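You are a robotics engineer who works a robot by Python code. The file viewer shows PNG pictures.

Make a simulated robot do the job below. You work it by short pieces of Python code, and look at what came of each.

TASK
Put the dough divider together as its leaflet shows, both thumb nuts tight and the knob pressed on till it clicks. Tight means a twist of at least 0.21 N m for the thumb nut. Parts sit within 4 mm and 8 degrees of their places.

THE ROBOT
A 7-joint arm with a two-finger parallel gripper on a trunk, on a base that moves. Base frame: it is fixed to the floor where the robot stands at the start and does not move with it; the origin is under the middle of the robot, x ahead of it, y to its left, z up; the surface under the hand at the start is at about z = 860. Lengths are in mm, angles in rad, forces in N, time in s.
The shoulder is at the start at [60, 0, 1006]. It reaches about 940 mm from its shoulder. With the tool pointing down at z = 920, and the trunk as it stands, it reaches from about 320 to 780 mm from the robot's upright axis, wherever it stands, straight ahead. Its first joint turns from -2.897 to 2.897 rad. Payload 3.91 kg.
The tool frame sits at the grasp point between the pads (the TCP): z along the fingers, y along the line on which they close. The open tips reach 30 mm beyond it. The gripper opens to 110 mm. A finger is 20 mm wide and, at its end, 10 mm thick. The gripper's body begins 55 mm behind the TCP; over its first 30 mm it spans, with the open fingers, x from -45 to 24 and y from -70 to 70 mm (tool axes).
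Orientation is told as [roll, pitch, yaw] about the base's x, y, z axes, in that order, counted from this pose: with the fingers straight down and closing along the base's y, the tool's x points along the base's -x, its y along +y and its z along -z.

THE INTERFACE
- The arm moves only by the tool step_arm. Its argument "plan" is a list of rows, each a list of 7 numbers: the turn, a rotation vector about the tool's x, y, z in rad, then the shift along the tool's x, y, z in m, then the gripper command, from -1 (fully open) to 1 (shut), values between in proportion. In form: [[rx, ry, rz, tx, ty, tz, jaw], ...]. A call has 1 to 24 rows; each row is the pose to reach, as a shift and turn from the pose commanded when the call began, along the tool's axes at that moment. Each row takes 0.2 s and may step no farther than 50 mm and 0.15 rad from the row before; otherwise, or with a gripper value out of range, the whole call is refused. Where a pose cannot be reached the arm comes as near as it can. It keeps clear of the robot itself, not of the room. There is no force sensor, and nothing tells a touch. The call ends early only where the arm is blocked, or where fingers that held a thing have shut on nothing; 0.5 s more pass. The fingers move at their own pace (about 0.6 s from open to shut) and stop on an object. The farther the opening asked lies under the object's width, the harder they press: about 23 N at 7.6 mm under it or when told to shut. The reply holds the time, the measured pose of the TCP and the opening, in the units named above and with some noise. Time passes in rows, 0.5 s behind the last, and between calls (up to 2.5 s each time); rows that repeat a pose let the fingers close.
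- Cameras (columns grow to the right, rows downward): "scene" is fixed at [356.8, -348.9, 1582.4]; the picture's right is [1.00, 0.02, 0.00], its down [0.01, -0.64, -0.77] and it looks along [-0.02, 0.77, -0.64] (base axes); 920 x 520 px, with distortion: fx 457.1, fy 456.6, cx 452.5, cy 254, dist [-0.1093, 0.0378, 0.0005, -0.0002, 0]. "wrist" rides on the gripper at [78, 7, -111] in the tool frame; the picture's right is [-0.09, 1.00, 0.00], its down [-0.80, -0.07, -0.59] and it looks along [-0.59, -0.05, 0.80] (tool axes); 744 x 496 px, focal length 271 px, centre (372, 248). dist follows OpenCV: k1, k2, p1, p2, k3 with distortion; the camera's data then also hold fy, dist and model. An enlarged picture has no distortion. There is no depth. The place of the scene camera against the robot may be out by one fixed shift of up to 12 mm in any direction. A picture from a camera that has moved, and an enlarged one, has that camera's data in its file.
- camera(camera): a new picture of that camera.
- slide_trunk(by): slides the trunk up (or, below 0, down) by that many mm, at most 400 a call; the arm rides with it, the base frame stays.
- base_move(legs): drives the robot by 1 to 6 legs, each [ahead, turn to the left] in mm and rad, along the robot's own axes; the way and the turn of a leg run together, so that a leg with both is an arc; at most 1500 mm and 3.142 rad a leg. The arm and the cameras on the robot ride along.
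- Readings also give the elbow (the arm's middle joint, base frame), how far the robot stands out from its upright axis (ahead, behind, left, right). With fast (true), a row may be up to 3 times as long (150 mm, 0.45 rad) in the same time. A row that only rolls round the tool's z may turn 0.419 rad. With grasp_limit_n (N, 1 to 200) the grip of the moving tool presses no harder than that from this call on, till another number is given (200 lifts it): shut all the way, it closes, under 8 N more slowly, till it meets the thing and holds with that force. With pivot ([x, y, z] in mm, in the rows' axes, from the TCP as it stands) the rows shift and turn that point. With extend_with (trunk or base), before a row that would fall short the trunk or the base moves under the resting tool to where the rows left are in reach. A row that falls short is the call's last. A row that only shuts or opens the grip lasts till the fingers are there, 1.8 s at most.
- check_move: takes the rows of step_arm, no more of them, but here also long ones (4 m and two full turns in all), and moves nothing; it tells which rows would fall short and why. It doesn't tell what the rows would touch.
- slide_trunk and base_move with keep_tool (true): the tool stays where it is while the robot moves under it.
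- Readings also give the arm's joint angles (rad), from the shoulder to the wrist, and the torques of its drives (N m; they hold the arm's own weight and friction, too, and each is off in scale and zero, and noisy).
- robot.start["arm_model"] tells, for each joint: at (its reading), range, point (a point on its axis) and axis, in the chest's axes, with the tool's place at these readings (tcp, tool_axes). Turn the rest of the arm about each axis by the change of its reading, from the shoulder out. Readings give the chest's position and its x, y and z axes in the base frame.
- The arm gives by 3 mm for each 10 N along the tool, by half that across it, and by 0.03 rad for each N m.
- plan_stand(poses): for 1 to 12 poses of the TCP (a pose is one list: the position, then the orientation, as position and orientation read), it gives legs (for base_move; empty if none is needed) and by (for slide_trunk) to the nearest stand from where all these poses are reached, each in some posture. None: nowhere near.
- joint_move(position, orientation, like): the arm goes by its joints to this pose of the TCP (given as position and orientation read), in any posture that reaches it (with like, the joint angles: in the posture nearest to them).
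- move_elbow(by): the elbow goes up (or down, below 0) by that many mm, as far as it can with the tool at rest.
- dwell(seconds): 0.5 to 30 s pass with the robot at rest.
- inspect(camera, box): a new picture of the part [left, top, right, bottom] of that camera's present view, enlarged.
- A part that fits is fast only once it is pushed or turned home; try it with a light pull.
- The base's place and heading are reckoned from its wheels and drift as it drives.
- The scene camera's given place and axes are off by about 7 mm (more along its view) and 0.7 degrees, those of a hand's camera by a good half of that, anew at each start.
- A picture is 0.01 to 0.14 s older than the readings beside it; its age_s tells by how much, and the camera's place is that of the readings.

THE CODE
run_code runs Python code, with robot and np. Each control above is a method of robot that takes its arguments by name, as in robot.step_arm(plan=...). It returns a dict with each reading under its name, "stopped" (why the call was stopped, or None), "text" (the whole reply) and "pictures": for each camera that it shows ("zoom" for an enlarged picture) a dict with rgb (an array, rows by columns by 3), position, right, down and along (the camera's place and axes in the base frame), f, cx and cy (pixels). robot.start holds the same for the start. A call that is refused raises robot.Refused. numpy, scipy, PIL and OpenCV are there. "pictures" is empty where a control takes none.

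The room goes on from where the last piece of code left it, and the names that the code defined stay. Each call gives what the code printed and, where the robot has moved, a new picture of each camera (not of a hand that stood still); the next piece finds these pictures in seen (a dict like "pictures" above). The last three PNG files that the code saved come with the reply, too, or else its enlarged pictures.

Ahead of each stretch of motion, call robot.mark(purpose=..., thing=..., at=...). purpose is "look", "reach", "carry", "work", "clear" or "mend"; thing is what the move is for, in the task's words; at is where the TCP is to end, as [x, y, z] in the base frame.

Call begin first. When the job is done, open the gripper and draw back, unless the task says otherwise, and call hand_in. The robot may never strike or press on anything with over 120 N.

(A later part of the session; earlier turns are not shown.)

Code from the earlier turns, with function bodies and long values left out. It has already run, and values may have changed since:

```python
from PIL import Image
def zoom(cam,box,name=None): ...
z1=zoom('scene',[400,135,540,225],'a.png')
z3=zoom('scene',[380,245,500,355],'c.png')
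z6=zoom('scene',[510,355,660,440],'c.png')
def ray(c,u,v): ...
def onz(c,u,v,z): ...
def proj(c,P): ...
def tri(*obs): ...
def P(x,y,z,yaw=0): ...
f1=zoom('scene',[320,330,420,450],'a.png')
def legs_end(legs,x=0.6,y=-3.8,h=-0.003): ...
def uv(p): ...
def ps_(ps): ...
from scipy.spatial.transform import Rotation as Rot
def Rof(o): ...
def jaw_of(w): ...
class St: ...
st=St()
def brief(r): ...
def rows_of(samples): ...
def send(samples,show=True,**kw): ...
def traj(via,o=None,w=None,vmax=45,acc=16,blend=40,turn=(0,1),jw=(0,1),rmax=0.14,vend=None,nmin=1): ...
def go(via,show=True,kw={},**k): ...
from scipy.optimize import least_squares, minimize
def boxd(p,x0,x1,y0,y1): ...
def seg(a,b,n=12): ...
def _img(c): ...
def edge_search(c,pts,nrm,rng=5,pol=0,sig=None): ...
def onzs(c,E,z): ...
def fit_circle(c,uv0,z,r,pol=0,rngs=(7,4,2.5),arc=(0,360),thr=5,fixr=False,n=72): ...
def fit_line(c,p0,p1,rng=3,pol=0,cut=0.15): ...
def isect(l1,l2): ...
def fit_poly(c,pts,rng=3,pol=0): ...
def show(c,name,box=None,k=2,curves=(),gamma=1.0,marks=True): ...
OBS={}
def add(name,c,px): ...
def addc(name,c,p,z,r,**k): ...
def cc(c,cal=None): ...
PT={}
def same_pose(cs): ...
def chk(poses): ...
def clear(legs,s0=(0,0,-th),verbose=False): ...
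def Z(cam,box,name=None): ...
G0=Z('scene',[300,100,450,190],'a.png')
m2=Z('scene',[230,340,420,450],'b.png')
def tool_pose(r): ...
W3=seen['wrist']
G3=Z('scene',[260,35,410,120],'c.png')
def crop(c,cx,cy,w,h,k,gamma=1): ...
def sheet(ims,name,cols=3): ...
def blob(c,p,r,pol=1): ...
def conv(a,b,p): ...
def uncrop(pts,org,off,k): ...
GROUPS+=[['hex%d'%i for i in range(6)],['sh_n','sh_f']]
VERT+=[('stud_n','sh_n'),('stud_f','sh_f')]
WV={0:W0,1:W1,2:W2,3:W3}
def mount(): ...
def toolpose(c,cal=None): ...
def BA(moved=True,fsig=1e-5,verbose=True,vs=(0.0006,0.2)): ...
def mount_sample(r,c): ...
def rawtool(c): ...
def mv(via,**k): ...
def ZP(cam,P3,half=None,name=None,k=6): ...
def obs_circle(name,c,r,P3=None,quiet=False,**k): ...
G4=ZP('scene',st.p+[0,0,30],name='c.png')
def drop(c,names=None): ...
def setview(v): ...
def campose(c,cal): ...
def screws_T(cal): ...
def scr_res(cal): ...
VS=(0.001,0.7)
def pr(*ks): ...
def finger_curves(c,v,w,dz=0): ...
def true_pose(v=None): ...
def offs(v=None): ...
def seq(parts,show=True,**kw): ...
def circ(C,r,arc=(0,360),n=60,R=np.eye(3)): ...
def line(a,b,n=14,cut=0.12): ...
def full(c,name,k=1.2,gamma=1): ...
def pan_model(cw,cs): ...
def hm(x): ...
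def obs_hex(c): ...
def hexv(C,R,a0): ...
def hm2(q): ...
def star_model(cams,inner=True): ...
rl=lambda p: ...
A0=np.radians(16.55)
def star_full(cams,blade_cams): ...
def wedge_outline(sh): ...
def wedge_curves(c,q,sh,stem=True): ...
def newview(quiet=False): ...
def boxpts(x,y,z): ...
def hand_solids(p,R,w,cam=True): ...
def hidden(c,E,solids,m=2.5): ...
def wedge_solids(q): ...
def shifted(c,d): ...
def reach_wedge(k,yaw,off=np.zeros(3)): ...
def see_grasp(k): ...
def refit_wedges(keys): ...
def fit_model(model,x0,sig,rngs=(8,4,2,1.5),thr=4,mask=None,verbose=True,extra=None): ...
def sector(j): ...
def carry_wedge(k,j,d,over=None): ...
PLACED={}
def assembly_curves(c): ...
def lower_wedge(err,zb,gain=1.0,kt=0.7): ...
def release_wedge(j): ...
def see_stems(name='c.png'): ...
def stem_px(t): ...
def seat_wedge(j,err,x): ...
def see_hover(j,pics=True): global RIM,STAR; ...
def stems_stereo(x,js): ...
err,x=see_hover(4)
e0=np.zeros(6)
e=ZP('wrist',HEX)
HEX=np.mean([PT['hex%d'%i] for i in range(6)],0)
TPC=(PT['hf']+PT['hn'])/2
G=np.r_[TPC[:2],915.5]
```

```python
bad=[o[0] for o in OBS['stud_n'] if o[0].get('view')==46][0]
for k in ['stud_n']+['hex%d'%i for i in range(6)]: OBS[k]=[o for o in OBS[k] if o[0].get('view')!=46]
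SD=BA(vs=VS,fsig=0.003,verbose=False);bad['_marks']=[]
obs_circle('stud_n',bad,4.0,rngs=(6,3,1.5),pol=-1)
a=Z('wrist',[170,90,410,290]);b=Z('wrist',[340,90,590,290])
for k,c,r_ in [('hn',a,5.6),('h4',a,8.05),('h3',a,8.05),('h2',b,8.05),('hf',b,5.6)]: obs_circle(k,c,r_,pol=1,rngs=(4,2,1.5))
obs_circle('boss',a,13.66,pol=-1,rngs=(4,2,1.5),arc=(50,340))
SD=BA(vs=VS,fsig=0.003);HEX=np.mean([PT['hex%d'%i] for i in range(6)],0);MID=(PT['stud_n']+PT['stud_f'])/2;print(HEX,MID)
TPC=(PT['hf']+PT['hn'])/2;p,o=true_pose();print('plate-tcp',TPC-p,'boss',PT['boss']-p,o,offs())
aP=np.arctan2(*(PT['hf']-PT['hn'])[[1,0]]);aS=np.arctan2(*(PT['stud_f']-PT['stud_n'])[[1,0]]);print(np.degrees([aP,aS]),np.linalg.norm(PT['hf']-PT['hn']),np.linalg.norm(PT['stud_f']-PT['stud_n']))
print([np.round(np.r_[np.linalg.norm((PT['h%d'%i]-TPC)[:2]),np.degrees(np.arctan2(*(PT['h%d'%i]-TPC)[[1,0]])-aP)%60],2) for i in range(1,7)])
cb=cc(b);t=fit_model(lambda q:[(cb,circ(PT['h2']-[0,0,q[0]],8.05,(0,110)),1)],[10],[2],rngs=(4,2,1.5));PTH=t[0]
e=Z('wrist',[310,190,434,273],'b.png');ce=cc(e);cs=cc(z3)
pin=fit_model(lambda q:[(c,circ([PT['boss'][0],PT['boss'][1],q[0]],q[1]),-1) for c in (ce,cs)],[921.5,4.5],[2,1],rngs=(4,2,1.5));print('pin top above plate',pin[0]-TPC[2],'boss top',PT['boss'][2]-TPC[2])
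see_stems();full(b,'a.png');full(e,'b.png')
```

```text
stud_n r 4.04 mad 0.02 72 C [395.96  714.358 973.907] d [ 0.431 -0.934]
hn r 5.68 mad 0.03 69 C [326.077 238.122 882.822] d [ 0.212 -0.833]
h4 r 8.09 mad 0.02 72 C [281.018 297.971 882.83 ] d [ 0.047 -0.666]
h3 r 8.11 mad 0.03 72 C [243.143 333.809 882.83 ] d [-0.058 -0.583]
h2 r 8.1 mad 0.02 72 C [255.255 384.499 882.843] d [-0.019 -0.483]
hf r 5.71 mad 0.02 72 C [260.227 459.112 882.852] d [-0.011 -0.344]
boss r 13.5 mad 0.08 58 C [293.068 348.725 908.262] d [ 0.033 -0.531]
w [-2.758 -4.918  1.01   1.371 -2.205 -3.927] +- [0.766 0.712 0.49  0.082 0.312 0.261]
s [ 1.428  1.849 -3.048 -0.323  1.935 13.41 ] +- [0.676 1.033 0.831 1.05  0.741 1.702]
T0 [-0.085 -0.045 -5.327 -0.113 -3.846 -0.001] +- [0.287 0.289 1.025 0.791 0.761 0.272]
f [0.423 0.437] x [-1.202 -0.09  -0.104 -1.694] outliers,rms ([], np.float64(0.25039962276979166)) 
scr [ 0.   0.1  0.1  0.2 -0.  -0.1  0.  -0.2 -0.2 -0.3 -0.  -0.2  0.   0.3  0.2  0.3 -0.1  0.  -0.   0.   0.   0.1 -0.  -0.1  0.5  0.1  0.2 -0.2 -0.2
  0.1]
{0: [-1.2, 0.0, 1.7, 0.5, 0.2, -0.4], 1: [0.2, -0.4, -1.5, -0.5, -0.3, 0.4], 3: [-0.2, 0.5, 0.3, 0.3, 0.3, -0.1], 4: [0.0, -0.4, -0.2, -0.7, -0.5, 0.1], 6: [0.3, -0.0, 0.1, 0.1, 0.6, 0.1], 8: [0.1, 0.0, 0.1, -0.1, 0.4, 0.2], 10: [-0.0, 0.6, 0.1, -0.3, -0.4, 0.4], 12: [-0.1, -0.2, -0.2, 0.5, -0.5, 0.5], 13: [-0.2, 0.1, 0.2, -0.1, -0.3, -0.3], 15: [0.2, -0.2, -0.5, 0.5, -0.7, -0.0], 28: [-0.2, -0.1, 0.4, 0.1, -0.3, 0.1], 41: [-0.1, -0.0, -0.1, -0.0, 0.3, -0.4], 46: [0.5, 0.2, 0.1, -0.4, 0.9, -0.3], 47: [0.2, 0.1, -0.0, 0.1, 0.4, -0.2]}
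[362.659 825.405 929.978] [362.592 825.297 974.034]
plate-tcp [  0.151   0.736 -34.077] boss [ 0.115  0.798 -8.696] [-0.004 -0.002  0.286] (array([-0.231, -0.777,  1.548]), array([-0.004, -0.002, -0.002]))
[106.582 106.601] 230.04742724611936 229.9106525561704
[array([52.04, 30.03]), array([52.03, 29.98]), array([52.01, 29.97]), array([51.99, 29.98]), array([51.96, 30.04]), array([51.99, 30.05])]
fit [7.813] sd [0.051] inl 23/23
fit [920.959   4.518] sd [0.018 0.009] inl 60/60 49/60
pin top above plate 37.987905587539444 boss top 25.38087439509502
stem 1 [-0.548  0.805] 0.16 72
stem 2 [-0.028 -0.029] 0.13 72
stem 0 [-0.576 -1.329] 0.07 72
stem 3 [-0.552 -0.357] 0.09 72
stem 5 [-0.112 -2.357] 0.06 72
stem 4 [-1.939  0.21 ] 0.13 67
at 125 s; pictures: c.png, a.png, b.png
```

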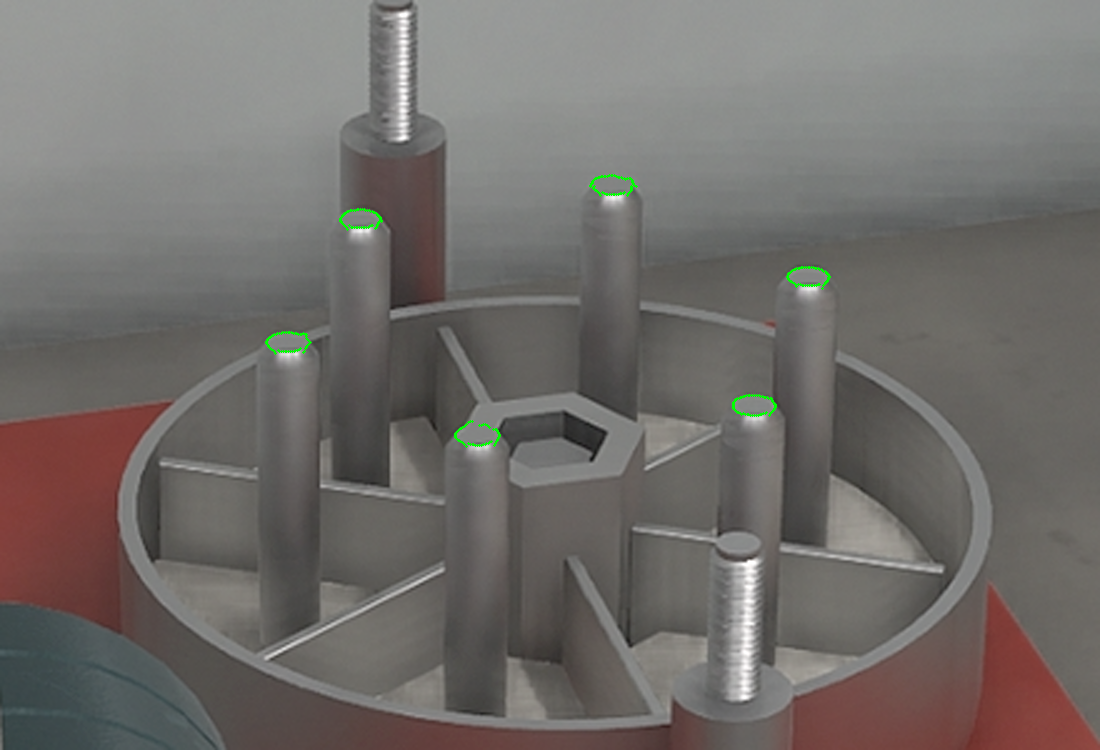

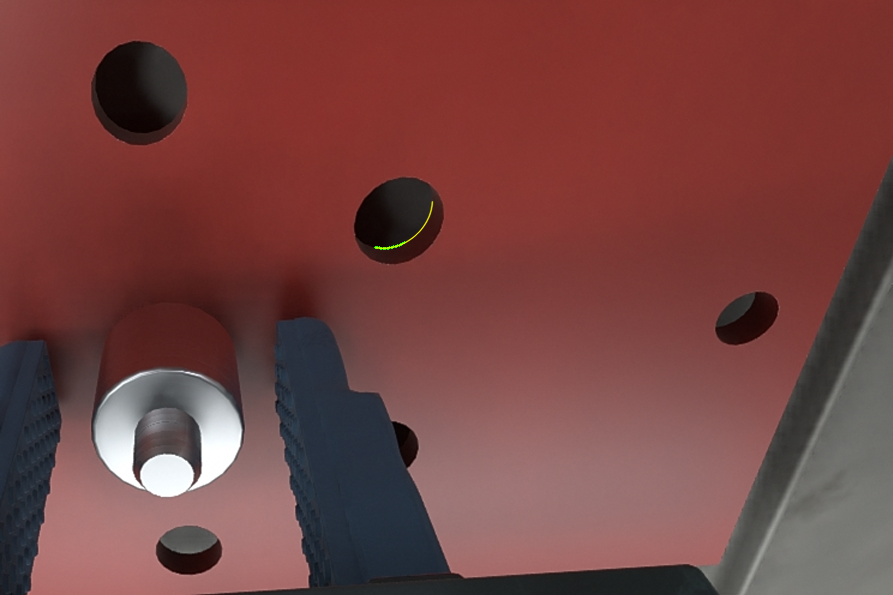

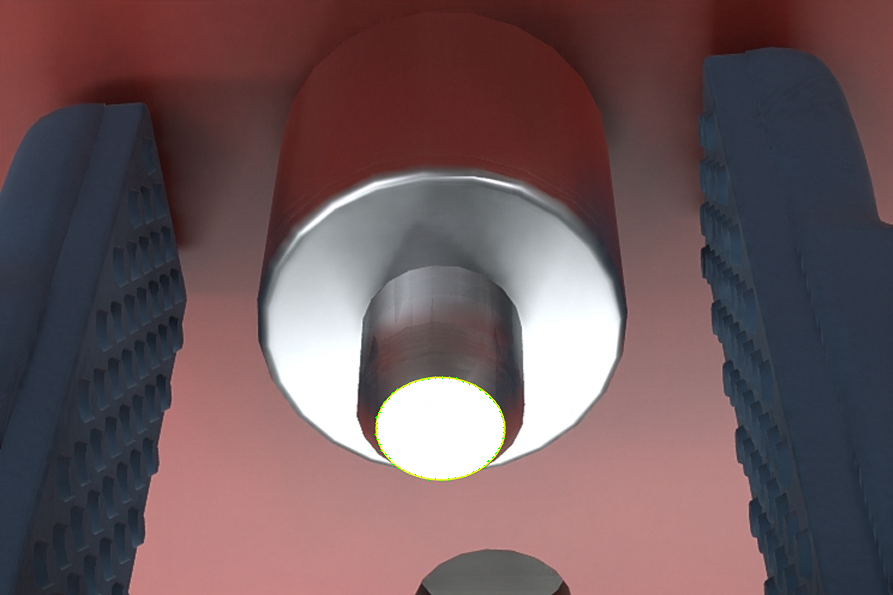

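```python
r=seq([dict(via=[st.p+[0.1,0.6,-1]],w=36),dict(w=0)])
if not r['stopped'] and 24<r['width']<30:
    T=np.r_[MID[:2]-[0.3,-0.5],1022.5]
    robot.mark(purpose='carry',thing='top plate of the dough divider',at=rl([*MID[:2],985]))
    e=(T-st.p)[:2];e/=np.linalg.norm(e)
    r=mv([st.p+[0,0,55],[*(st.p[:2]+130*e),1040],[*T[:2],1040],T],blend=[30,60,25],acc=10,vend=8,vmax=38)
```

```text
stopped None t 126.1 pos [293.1, 349.8, 916.5] ori [-0.004, -0.002, 0.287] w 27.6 
  q [0.255, -0.014, 0.194, 2.546, -0.002, 0.607, -0.049] tau [0.48, -6.93, 0.4, -3.54, 0.02, -0.1, 0.11] chest [-20.5, 270.7, 1006.9]
stopped None t 130.8 pos [363.0, 825.7, 1022.3] ori [-0.006, 0.0, 0.287] w 27.6 
  q [-0.468, 0.766, 0.52, 1.073, -0.361, 1.388, 0.939] tau [0.86, -27.12, 4.03, -8.42, 0.03, 0.02, 0.08] chest [-20.1, 271.4, 1006.6]
at 131 s; pictures: scene, wrist
```

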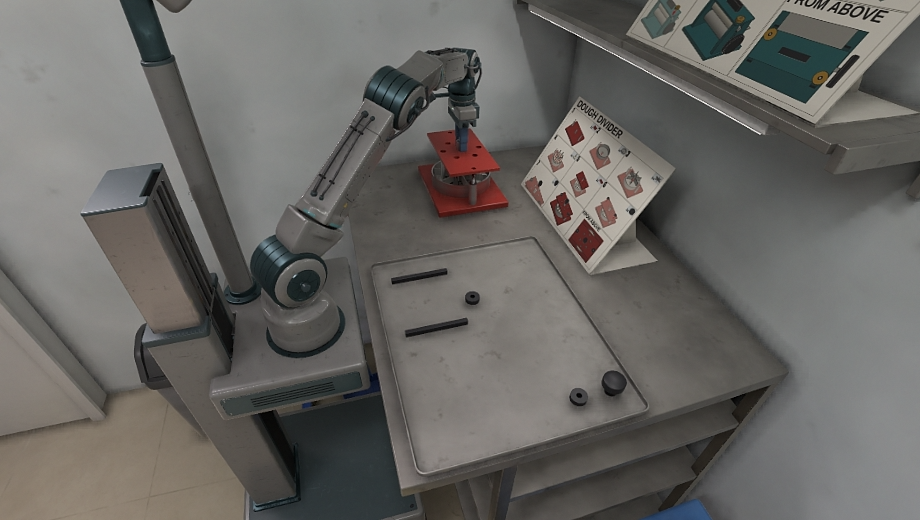

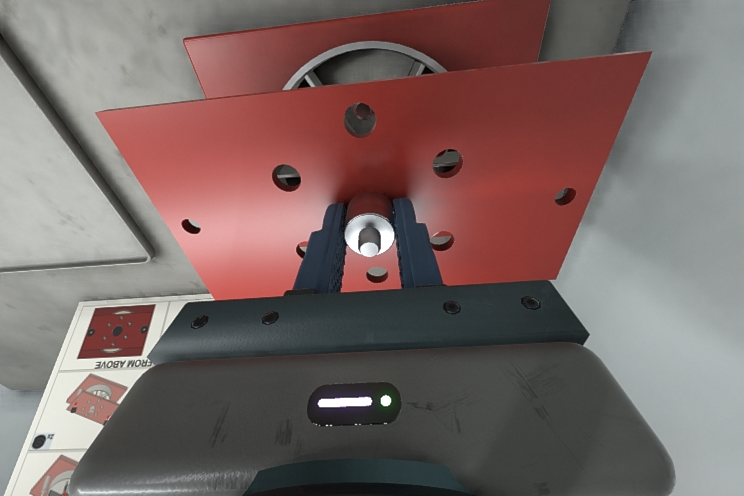

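```python
RIM=np.r_[HEX[:2]+[1.07,0.3],PT['rim2'][2]]
STEM3=np.r_[HEX[:2]+52*np.array([np.cos(A0+np.pi),np.sin(A0+np.pi)])+[-0.55,-0.3],962.15]
def plate_curves(c,q):
    R=Rot.from_rotvec([q[4],q[5],0]).as_matrix()@Rot.from_euler('z',q[3]).as_matrix()
    out=[(c,circ(q[:3]+R@[s*115,0,0],5.66,n=40,R=R),1) for s in (1,-1)]
    out+=[(c,circ(q[:3]+R@[52*np.cos(a),52*np.sin(a),0],8.07,n=40,R=R),0) for a in np.radians(30+60*np.arange(6))]
    return out
def see_plate():
    W=newview();p,R=toolpose(W)
    a=Z('wrist',[170,90,410,290]);b=Z('wrist',[340,90,590,290]);e=Z('wrist',[280,30,450,143]);s=ZP('scene',p-[0,0,45])
    ca,cb,ce,cs=cc(a),cc(b),cc(e),cc(s)
    hand=lambda x,cam:hand_solids(p+x[6:9],R,27.6,cam)+[np.vstack([circ(x[:3],14,n=12),circ(x[:3]+[0,0,26],14,n=12),circ(x[:3]+[0,0,38],6,n=12)])]
    def m(x):
        out=[it+(lambda x:hand(x,False),) for c in (ca,cb) for it in plate_curves(shifted(c,x[6:]),x)]
        out+=[it+(lambda x:hand(x,True),) for it in plate_curves(cs,x)]
        out+=[(shifted(ce,x[6:]),circ(RIM,85.5,(196.5-38,196.5+38),60),-1),(shifted(ce,x[6:]),circ(STEM3,4.03,n=30),0)]
        return out
    x=fit_model(m,np.r_[p-[0,0,33],aS,0,0,0,0,0,0],[2,2,2,.03,.03,.03,1,1,1,.001],rngs=(4,2,1.5),thr=3)
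    R_=Rot.from_rotvec([x[4],x[5],0]).as_matrix()@Rot.from_euler('z',x[3]).as_matrix()
    ef=x[:3]+R_@[115,0,-8]-PT['stud_f'];en=x[:3]+R_@[-115,0,-8]-PT['stud_n']
    print('far',ef,'near',en,'yaw',x[3]-aS,'tilt',x[4:6],'plate-tcp',x[:3]-p-x[6:9],'tcp-cmd',p+x[6:9]-st.p)
    full(e,'a.png');Image.fromarray(crop(s,460,250,500,320,2.2,.8)).save('b.png')
    ims=[]
    for sg,k in ((-1,'stud_n'),(1,'stud_f')):
        z=ZP('wrist',x[:3]+R_@[sg*115,0,0]);cz=shifted(cc(z),x[6:]);z['_curves']=[proj(cz,circ(PT[k],4)),proj(cz,circ(x[:3]+R_@[sg*115,0,0],5.66))];ims.append(crop(z,372,248,260,200,2,.7))
    sheet(ims,'c.png',2)
    return x,(ef+en)/2
x,e=see_plate()
```

```text
view 49 read-cmd [ 0.452 -0.912 -0.522] [-0.006 -0.    -0.002]
fit [362.675 824.637 988.565   1.861  -0.002   0.001   0.205   0.145  -0.055  -0.   ] sd [0.012 0.021 0.016 0.    0.    0.    0.01  0.025 0.025 0.   ] inl 33/39 11/11 34/40 40/40 4/4 31/31 0/1 29/37 40/40 36/40 31/31 21/22 40/40 40/40 40/40 39/40 40/40 40/40 40/40 60/60 14/28
far [ 0.057 -0.633  6.376] near [ 0.09  -0.716  6.687] yaw 3.4222217769386276e-05 tilt [-0.002  0.001] plate-tcp [ -0.274  -0.393 -33.358] tcp-cmd [ 0.657 -0.767 -0.577]
at 131 s; pictures: a.png, b.png, c.png
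```

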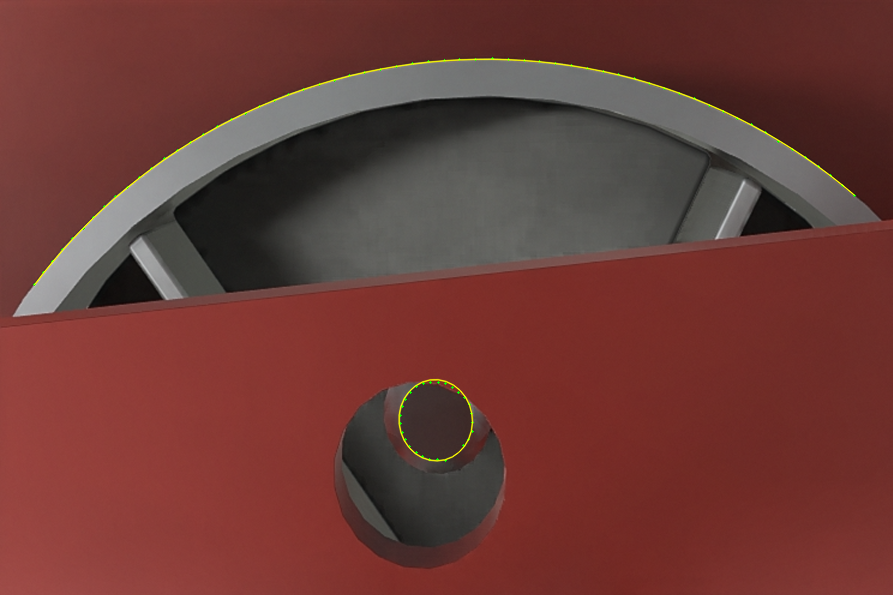

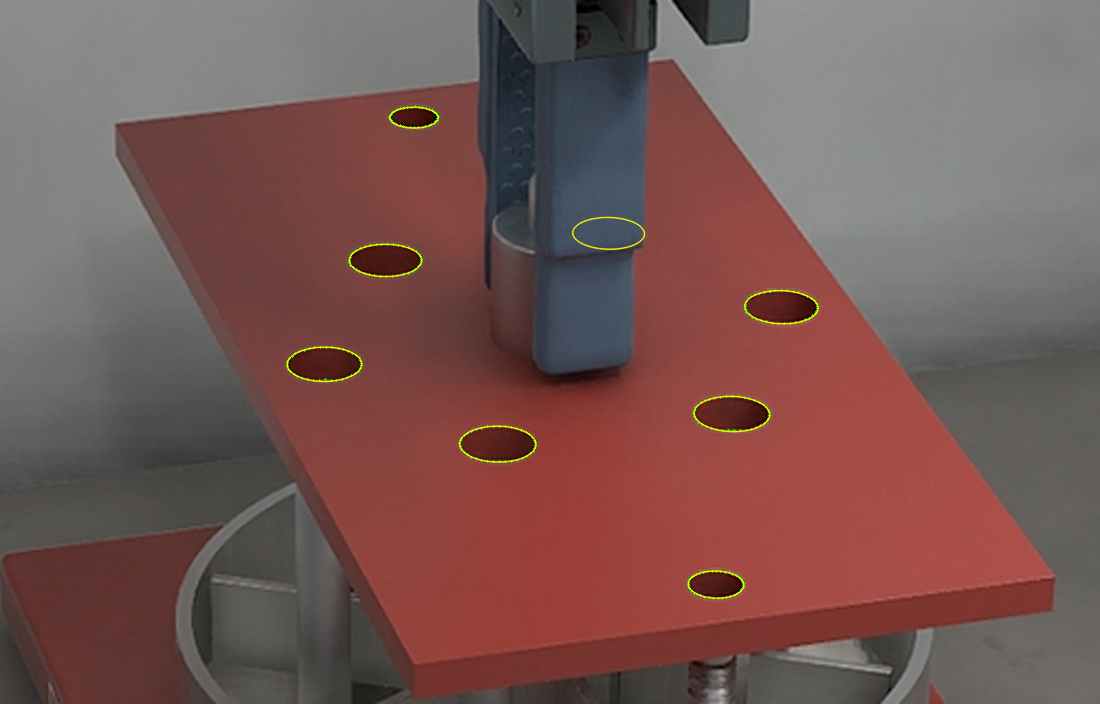

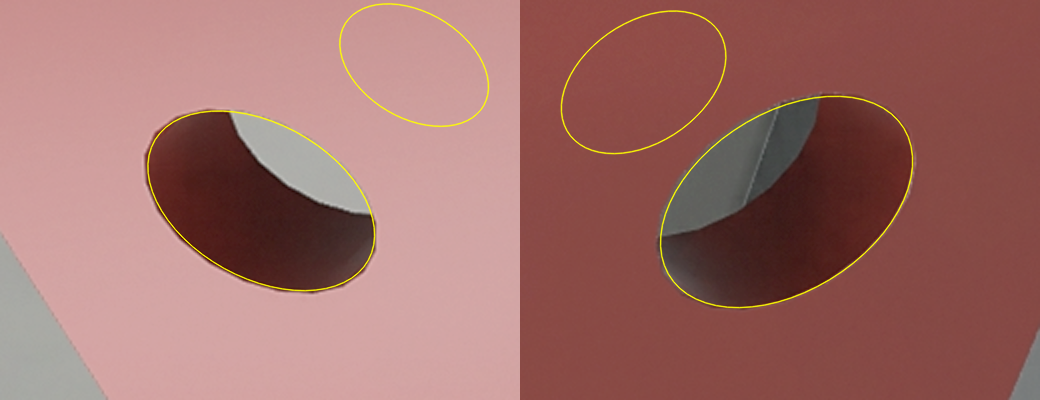

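```python
r=seq([dict(via=[st.p+[0,0.3,-3],st.p+[0,0.3,-15]],acc=3,vmax=6,blend=1)])
x,e=see_plate()
```

```text
stopped None t 132.3 pos [362.3, 826.2, 1008.7] ori [-0.006, 0.0, 0.287] w 27.6 
  q [-0.466, 0.775, 0.515, 1.098, -0.363, 1.356, 0.942] tau [0.88, -26.99, 4.15, -8.31, 0.07, -0.01, 0.13] chest [-20.1, 271.4, 1006.6]
view 50 read-cmd [ 0.478 -0.769  0.731] [-0.006 -0.001 -0.002]
fit [363.281 824.891 974.817   1.861  -0.002   0.001   0.821  -0.088  -0.079   0.   ] sd [0.012 0.021 0.018 0.    0.    0.    0.009 0.024 0.025 0.   ] inl 34/40 10/11 37/40 40/40 4/4 31/31 1/1 37/40 38/40 38/40 31/31 22/22 30/35 28/34 40/40 40/40 38/40 40/40 40/40 59/59 26/29
far [ 0.649 -0.387 -7.443] near [ 0.708 -0.463 -6.99 ] yaw 0.00015010596432163403 tilt [-0.002  0.001] plate-tcp [ -0.31   -0.349 -33.335] tcp-cmd [ 1.298 -0.856  0.652]
at 132 s; pictures: scene, wrist, a.png, b.png, c.png
```

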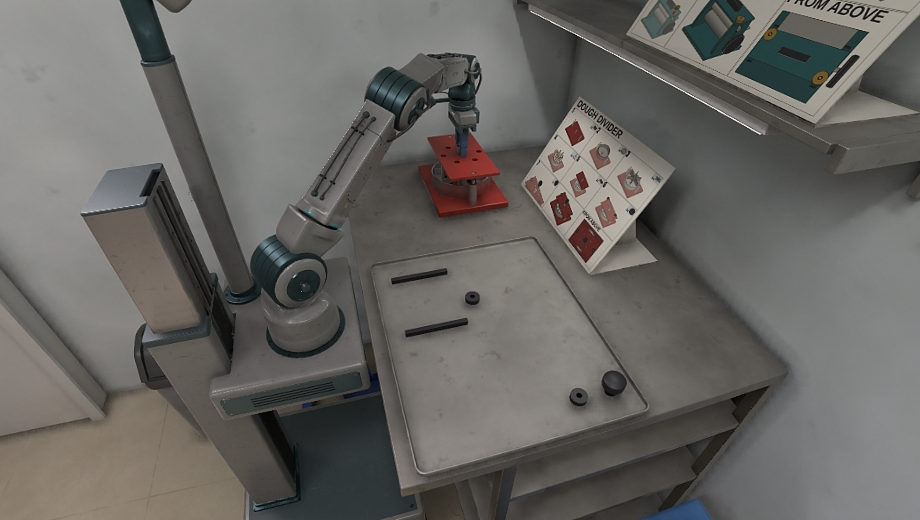

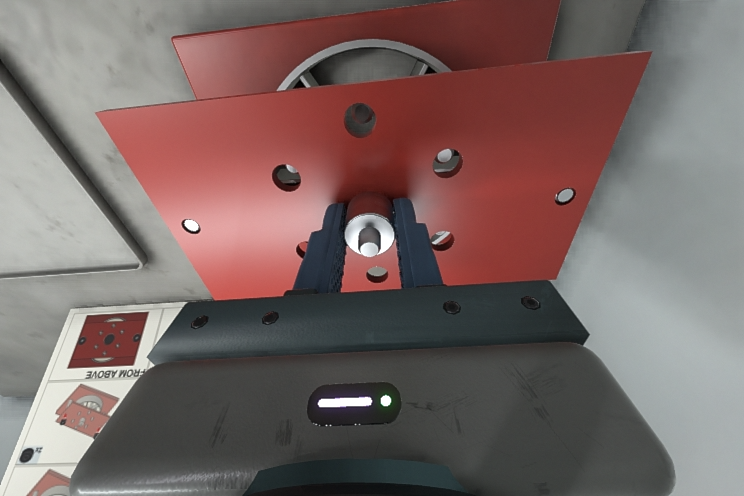

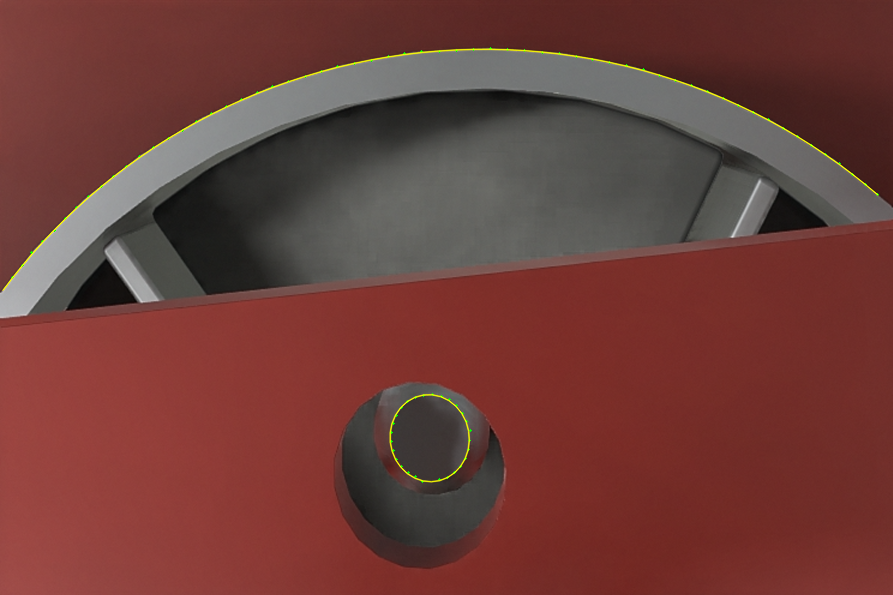

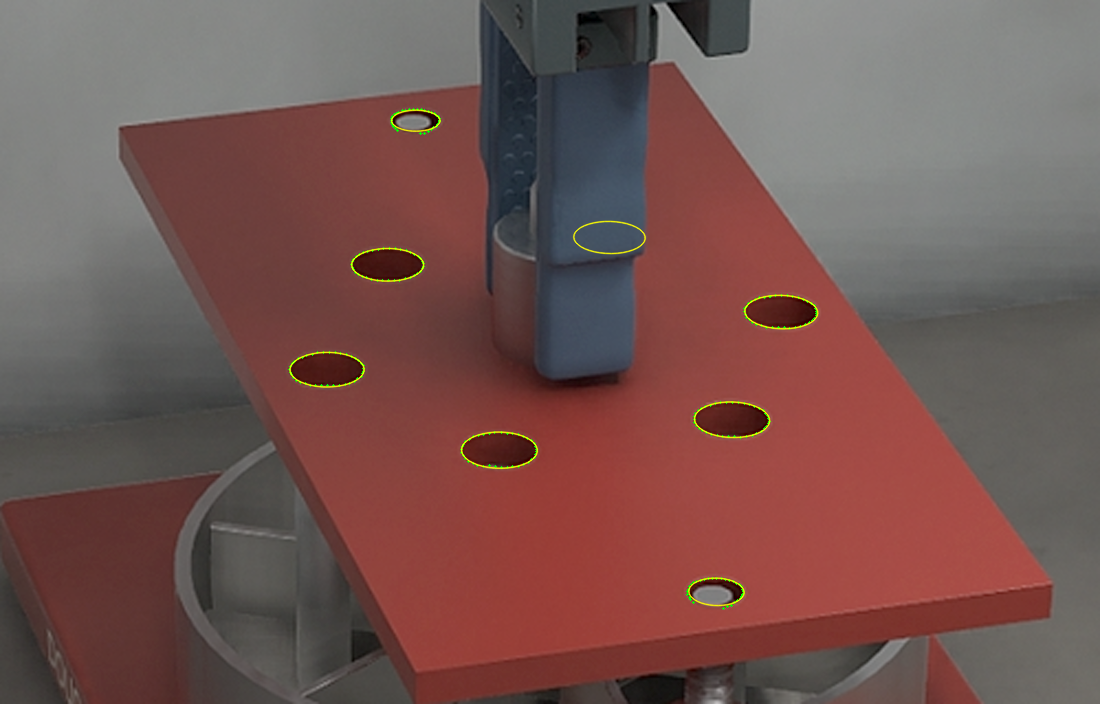

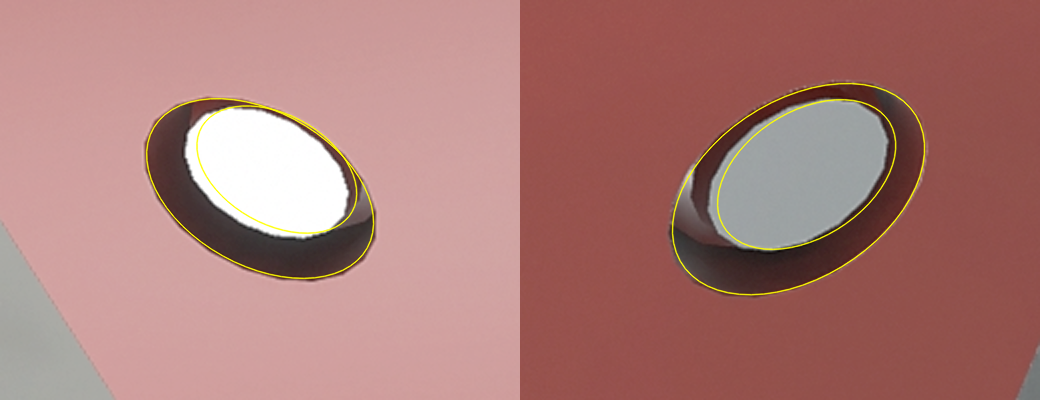

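```python
print(PT['sh_n'])
r=seq([dict(via=[st.p+[-0.7,-0.3,-3],st.p+[-0.8,-0.3,-23.4]],acc=3,vmax=5,blend=1)])
x,e=see_plate()
```

```text
[395.437 715.146 944.004]
stopped None t 133.7 pos [362.7, 825.7, 985.1] ori [-0.004, 0.0, 0.287] w 27.6 
  q [-0.463, 0.785, 0.506, 1.147, -0.367, 1.299, 0.951] tau [1.23, -24.83, 3.79, -7.35, 0.09, -0.3, 0.05] chest [-20.1, 271.3, 1006.7]
view 51 read-cmd [ 0.283 -0.476  1.058] [-0.003  0.    -0.002]
fit [362.248 824.109 952.064   1.86   -0.002   0.      0.87   -0.956   0.225  -0.   ] sd [0.015 0.023 0.023 0.    0.    0.    0.009 0.026 0.034 0.   ] inl 13/26 10/11 29/40 32/40 4/4 28/31 1/1 20/31 34/40 32/40 28/31 20/22 8/24 7/24 31/38 29/40 28/39 34/39 29/40 52/52 30/30
far [ -0.303  -1.146 -30.202] near [ -0.391  -1.266 -29.736] yaw -0.0005179947876765567 tilt [-0.002  0.   ] plate-tcp [ -0.397  -0.257 -33.319] tcp-cmd [ 1.152 -1.431  1.283]
at 134 s; pictures: scene, wrist, a.png, b.png, c.png
```

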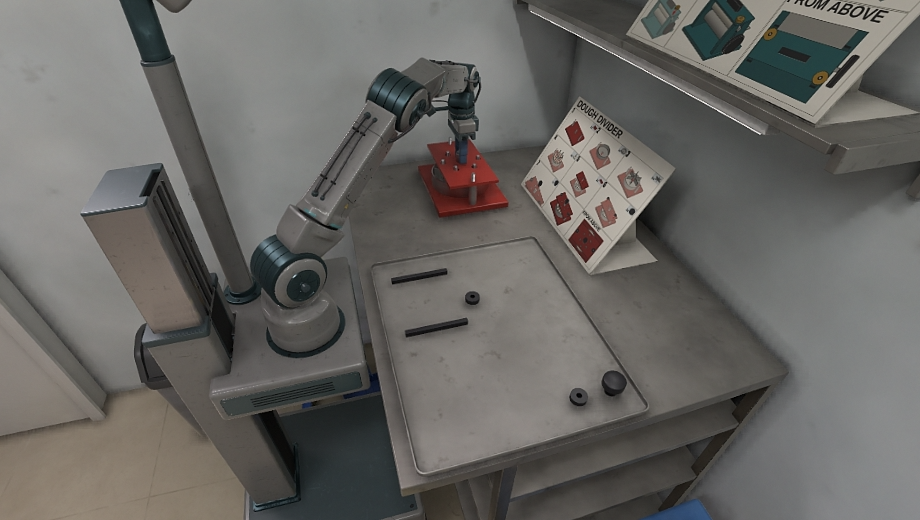

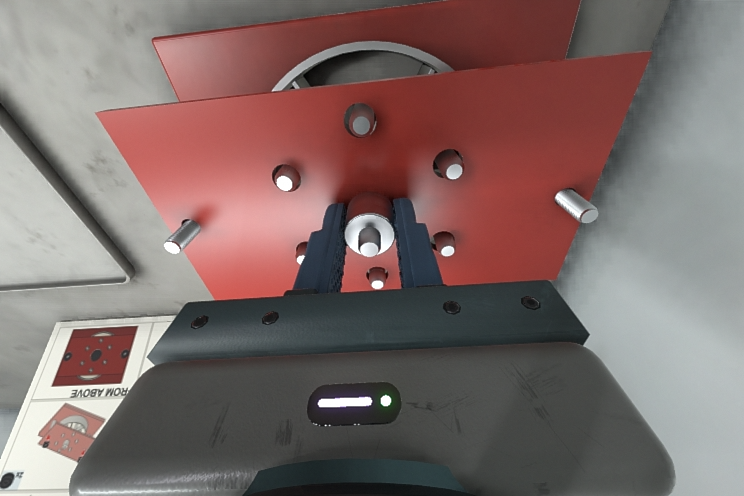

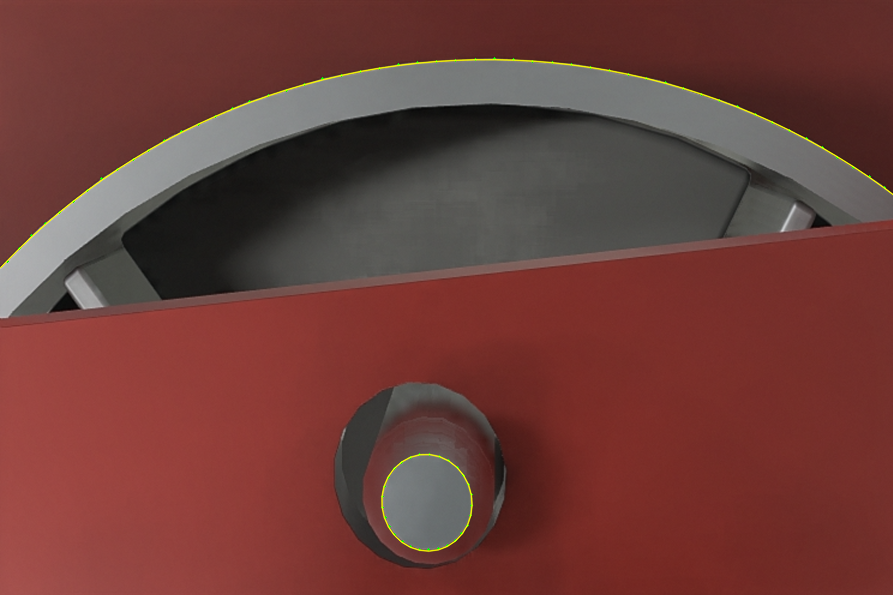

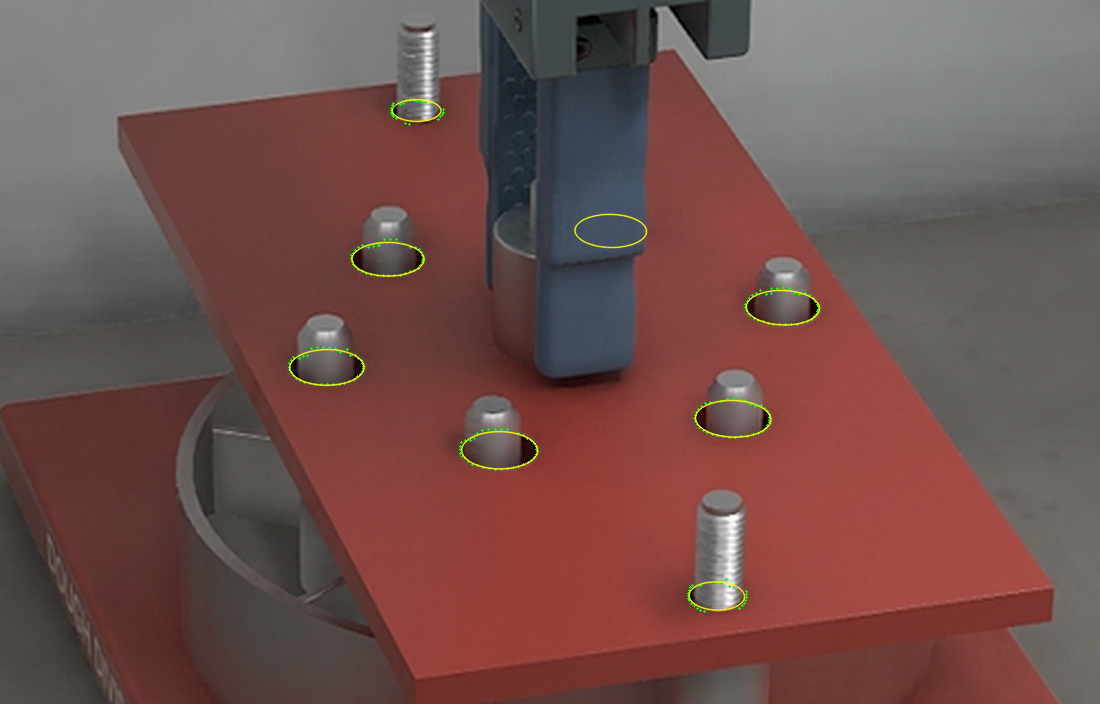

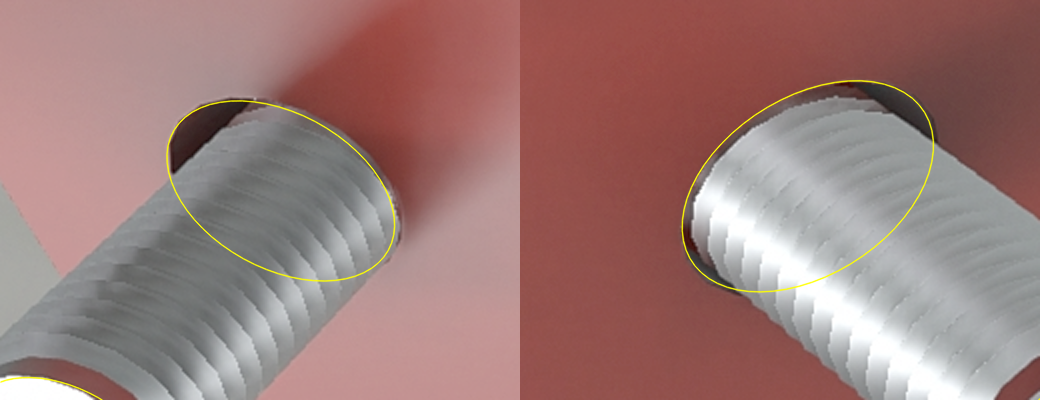

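```python
def polyv(C,R,a0,n=12,Rm=np.eye(3)):
    a=a0+(np.arange(n)+.5)*2*np.pi/n;return np.array(C)+R*np.stack([np.cos(a),np.sin(a),0*a],1)@Rm.T
def nut_curves(c,q,R=None,hole=True):
    """q: top centre, direction of a flat's normal, tilts"""
    Rm=Rot.from_rotvec([q[4],q[5],0]).as_matrix();O=polyv(q[:3],R or NR,q[3],12,Rm)
    return [(c,line(O[i],O[(i+1)%12],7,.15),0) for i in range(12)]+([(c,circ(q[:3],5.26,n=36,R=Rm),0)] if hole else [])
def nut_phase(c,C,solids=()):
    a=np.radians(np.arange(0,360,1.5));D=np.stack([np.cos(a),np.sin(a),0*a],1);p=proj(c,C+16.7*D);nr=proj(c,C+16.8*D)-p;ppm=np.linalg.norm(nr,axis=1).mean()*10;nr/=np.linalg.norm(nr,axis=1)[:,None]
    E,s=edge_search(c,p,nr,max(2,0.9*ppm));Q=onzs(c,E,C[2])-C;r=np.hypot(Q[:,0],Q[:,1]);t=np.arctan2(Q[:,1],Q[:,0]);ok=(s>4)&~hidden(c,p,solids)
    A=np.stack([t*0+1,np.cos(t),np.sin(t),np.cos(2*t),np.sin(2*t),np.cos(12*t),np.sin(12*t)],1)[ok]
    o=least_squares(lambda k:np.r_[A@k-r[ok],0.05*k[1:5]],[16.7,0,0,0,0,0,0],loss='cauchy',f_scale=.1).x
    return (np.arctan2(o[6],o[5])/12+np.pi/12)%(np.pi/6),o[0],np.hypot(o[5],o[6])
NUT={}
for k in ('nut1','nut2'):
    cams=[cc(o[0]) for o in OBS[k] if o[0].get('view') not in (0,15,6)]
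    ph=[nut_phase(c,PT[k]) for c in cams];print(k,np.round([(np.degrees(a),b,c_) for a,b,c_ in ph],2).tolist())
    a0=np.angle(sum(c_*np.exp(12j*a) for a,b,c_ in ph))/12
    q=fit_model(lambda q:sum([nut_curves(c,np.r_[q[:4],0,0],q[4]) for c in cams],[]),[*PT[k],a0,17],[.5,.5,.1,.05,1],rngs=(2,1.5));NUT[k]=q;print(np.degrees(q[3]))
NR=NUT['nut1'][4]
c=cc(z6);O=polyv(NUT['nut2'][:3],NR,NUT['nut2'][3]);near=[i for i in range(12) if (O[i]+O[(i+1)%12]-2*NUT['nut2'][:3])@(c['position']-O[i])>9000]
NH=fit_model(lambda q:[(c,line(O[i],O[(i+1)%12],7)-[0,0,q[0]],1) for i in near],[15],[2],rngs=(4,2))[0]
print('wall',[uv(onz(cc(f1),*p,0)) for p in [(190,112),(470,55)]],[uv(onz(cc(m2),*p,0)) for p in [(176,118),(680,14)]],[uv(onz(cc(W3),*p,0)) for p in [(392,144),(480,136)]],'far stud',uv(PT['stud_f']),'bench end',uv(onz(cc(W3),393,257,860)),uv(onz(cc(z1),600,102,860)))
p,R=toolpose(WV[3]);p4,R4=toolpose(WV[4]);p1_,R1_=toolpose(WV[1])
def intool(c,v):
    p,R=toolpose(WV[v]);d=cc(c);d['position']=R.T@(d['position']-p)
    for k in ('right','down','along'): d[k]=R.T@d[k]
    return d
print('camera housing',[tri((intool(G0,1),*a),(intool(G3,3),*b),(intool(G4,4),*c_)) for a,b,c_ in [((286,115),(405,118),(519,222)),((376,119),(474,118),(592,222))]])
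```

```text
nut1 [[5.24, 15.86, 0.1], [4.99, 15.9, 0.06], [6.01, 16.03, 0.09], [5.55, 15.85, 0.1]]
fit [389.203 354.011 877.98    0.096  16.113] sd [0.008 0.011 0.01  0.004 0.008] inl 7/7 7/7 7/7 7/7 7/7 2/7 7/7 7/7 7/7 7/7 3/7 7/7 36/36 7/7 7/7 7/7 2/7 7/7 7/7 7/7 7/7 4/7 7/7 7/7 7/7 36/36 0/7 6/7 7/7 7/7 7/7 7/7 6/7 7/7 7/7 0/7 0/7 0/7 36/36 7/7 7/7 7/7 7/7 7/7 7/7 6/7 7/7 7/7 7/7 7/7 4/7 36/36
5.519867387466543
nut2 [[1.52, 16.05, 0.06], [1.61, 15.89, 0.07]]
fit [573.16  109.016 878.059   0.029  16.108] sd [0.025 0.026 0.043 0.004 0.009] inl 7/7 7/7 7/7 7/7 5/7 7/7 7/7 7/7 4/7 2/5 1/3 7/7 36/36 7/7 7/7 7/7 7/7 7/7 5/7 7/7 7/7 7/7 6/7 7/7 7/7 36/36
1.6601501887279069
fit [13.622] sd [0.064] inl 7/7 6/7 6/7
wall [array([-27.161, 907.044]), array([259.489, 901.998])] [array([-217.792,  908.662]), array([258.542, 901.956])] [array([209.171, 906.733]), array([-195.015,  908.508])] far stud [589.393 797.77 ] bench end [255.516 892.079] [769.202 875.05 ]
camera housing [(array([  94.947,   20.701, -126.356]), [0.6402820898306003, 1.7094337495927, 1.5859997891750226]), (array([  98.854,   -1.861, -125.917]), [1.079506084109816, 1.6888813735824526, 2.73600562730657])]
at 134 s; pictures: none, as the robot has not moved
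```

```python
robot.mark(purpose='clear',thing='top plate of the dough divider',at=rl(st.p+[0,0,48]))
r=seq([dict(w=42),dict(via=[st.p+[0,0,48]],acc=12)],show=False)
W=newview();s=ZP('scene',HEX+[0,0,30])
for k in ('stud_n','stud_f'):
    e=ZP('wrist',PT[k]);obs_circle(k,e,4.0,rngs=(14,6,3,1.5),pol=-1)
SD=BA(vs=VS,fsig=0.003,verbose=False)
so={0:(-.58,-1.3),1:(-.3,.8),2:(0,.2),3:(-.55,-.1),4:(-1.8,.1),5:(0,-2.3)}
for j in range(6):
    a=A0+j*np.pi/3;PT['s%d'%j]=np.r_[HEX[:2]+52*np.array([np.cos(a),np.sin(a)])+so[j],962.2]
PT['pin']=np.r_[x[:2],952.05+38];PT['boss2']=np.r_[x[:2],952.05+25.38]
GROUPS.append(['s%d'%j for j in range(6)]);VERT.append(('pin','boss2'))
a=Z('wrist',[285,95,465,260])
for k,r_ in [('s0',4.03),('s2',4.03),('s3',4.03),('s4',4.03),('pin',4.52),('boss2',13.6)]: obs_circle(k,a,r_,rngs=(4,2,1.5),pol=-1)
for k,r_ in [('s%d'%j,4.03) for j in range(6)]+[('pin',4.52),('boss2',13.6)]: obs_circle(k,s,r_,rngs=(1.5,1.5),thr=2,fixr=True)
full(a,'a.png');Image.fromarray(crop(s,460,250,500,320,2.2,.8)).save('b.png')
```

```text
view 52 read-cmd [-0.164 -0.951  0.161] [-0.004 -0.002 -0.002]
stud_n r 4.02 mad 0.02 72 C [394.902 715.78  974.032] d [-0.534  0.646]
stud_f r 3.99 mad 0.02 72 C [329.374 935.649 974.035] d [-0.375  0.188]
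s0 r 4.06 mad 0.02 72 C [411.693 839.674 962.2  ] d [-0.231  0.756]
s2 r 4.03 mad 0.01 72 C [324.57  861.899 962.2  ] d [-0.338  0.533]
s3 r 4.01 mad 0.01 72 C [311.995 810.999 962.2  ] d [-0.268  0.506]
s4 r 4.05 mad 0.01 72 C [348.427 775.693 962.2  ] d [-0.337  0.762]
pin r 4.51 mad 0.05 72 C [361.893 824.855 990.05 ] d [-0.355  0.746]
boss2 r 13.21 mad 0.07 72 C [362.282 824.765 977.43 ] d [0.033 0.656]
s0 r 4.03 mad 0.05 72 C [412.126 838.962 962.2  ] d [0.201 0.044]
s1 r 4.03 mad 0.68 71 C [373.996 876.827 962.2  ] d [-0.458  0.048]
s2 r 4.03 mad 0.07 72 C [324.859 861.178 962.2  ] d [-0.05  -0.189]
s3 r 4.03 mad 0.07 72 C [312.292 810.127 962.2  ] d [ 0.029 -0.366]
s4 r 4.03 mad 0.06 72 C [348.805 774.838 962.2  ] d [ 0.041 -0.093]
s5 r 4.03 mad 0.08 72 C [400.444 787.289 962.2  ] d [ 0.035 -0.054]
pin r 4.52 mad 0.32 63 C [362.105 823.971 990.05 ] d [-0.143 -0.138]
boss2 r 13.6 mad 0.27 72 C [362.299 823.96  977.43 ] d [ 0.051 -0.149]
at 136 s; pictures: scene, wrist, a.png, b.png
```

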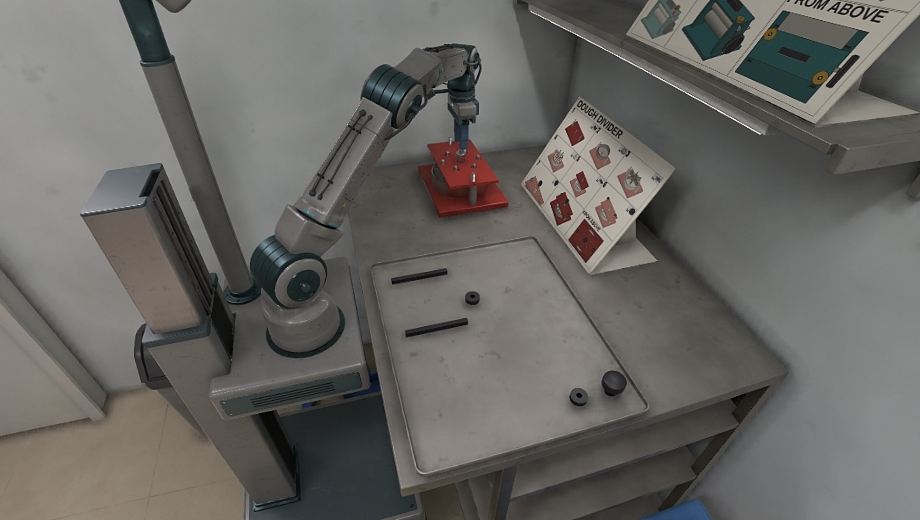

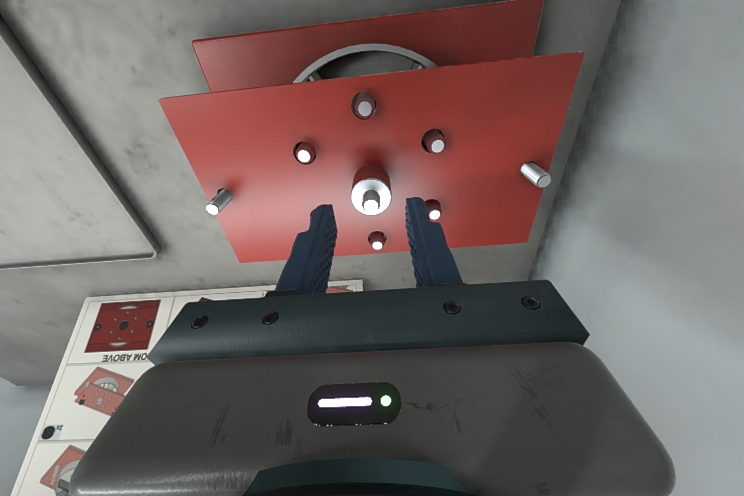

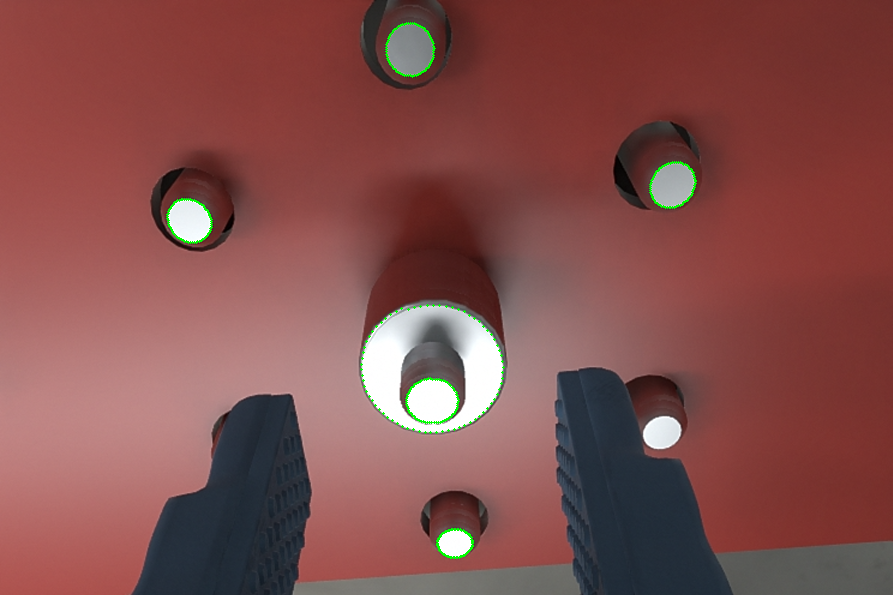

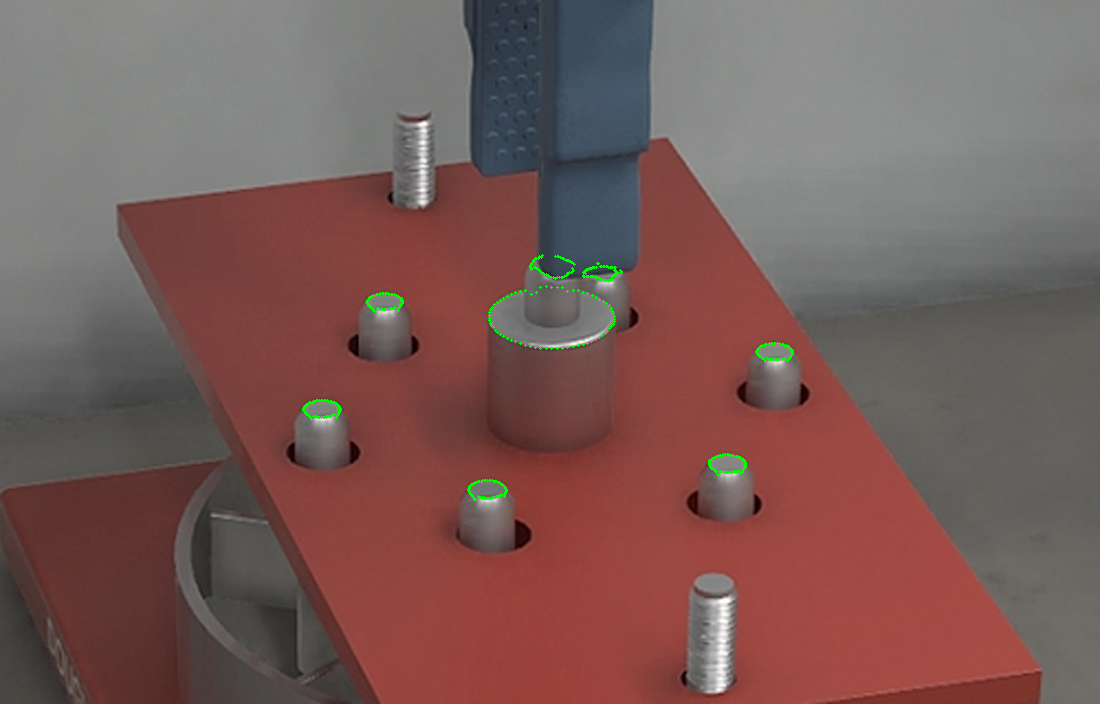

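```python
drop(s,['s1','pin','boss2']);drop(a,['boss2']);obs_circle('s1',a,4.03,rngs=(4,2,1.5),pol=-1)
G=np.r_[NUT['nut1'][:2],895.3];yaw=NUT['nut1'][3]+np.radians(120)
robot.mark(purpose='reach',thing='thumb nut',at=rl(G))
r=mv([st.p+[6,-120,0],[G[0],G[1],960],G],o=yaw,w=47,blend=[50,32],vend=10,turn=(0.02,.92),rmax=.148)
def see_nut_grasp(k):
    W=newview();p,R=toolpose(W);e=Z('wrist',[310,180,434,263]);ce=cc(e);sol=hand_solids(p,R,st.w,False)
    obs_circle(k,e,5.26,pol=1,rngs=(20,8,3,1.5),fixr=True)
    C=onz(ce,*OBS[k][-1][1:],PT[k][2])
    q=fit_model(lambda q:[it+(lambda x:sol,) for it in nut_curves(ce,q)],np.r_[C,NUT[k][3],0,0],[3,3,1,.05,.001,.001],rngs=(3,2,1.5))
    print('nut top - tcp',q[:3]-p,'yaw diff',(q[3]-true_pose()[1][2]+np.pi/12)%(np.pi/6)-np.pi/12);full(e,'a.png',gamma=.7);return q[:3]-p
d=see_nut_grasp('nut1')
```

```text
s1 r 4.04 mad 0.01 72 C [374.158 877.006 962.2  ] d [-0.296  0.227]
stopped None t 139.5 pos [389.5, 353.8, 897.4] ori [0.002, 0.005, 2.188] w 47.5 
  q [0.806, 0.321, 0.78, 2.29, -0.379, 0.654, -1.637] tau [0.75, -11.56, 1.86, -3.78, -0.03, -0.06, 0.09] chest [-20.3, 270.7, 1006.8]
view 53 read-cmd [ 1.298 -0.899  1.412] [ 0.003  0.004 -0.003]
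nut1 r 5.26 mad 0.03 72 C [389.638 354.67  877.967] d [0.424 0.596]
fit [389.421 355.063 877.235   0.094  -0.     -0.   ] sd [0.026 0.043 0.077 0.004 0.001 0.001] inl 7/7 7/7 7/7 7/7 7/7 7/7 7/7 7/7 7/7 7/7 7/7 5/5 36/36
nut top - tcp [ -1.079   1.951 -19.477] yaw diff 0.0005471868608499242
at 140 s; pictures: scene, wrist, a.png
```

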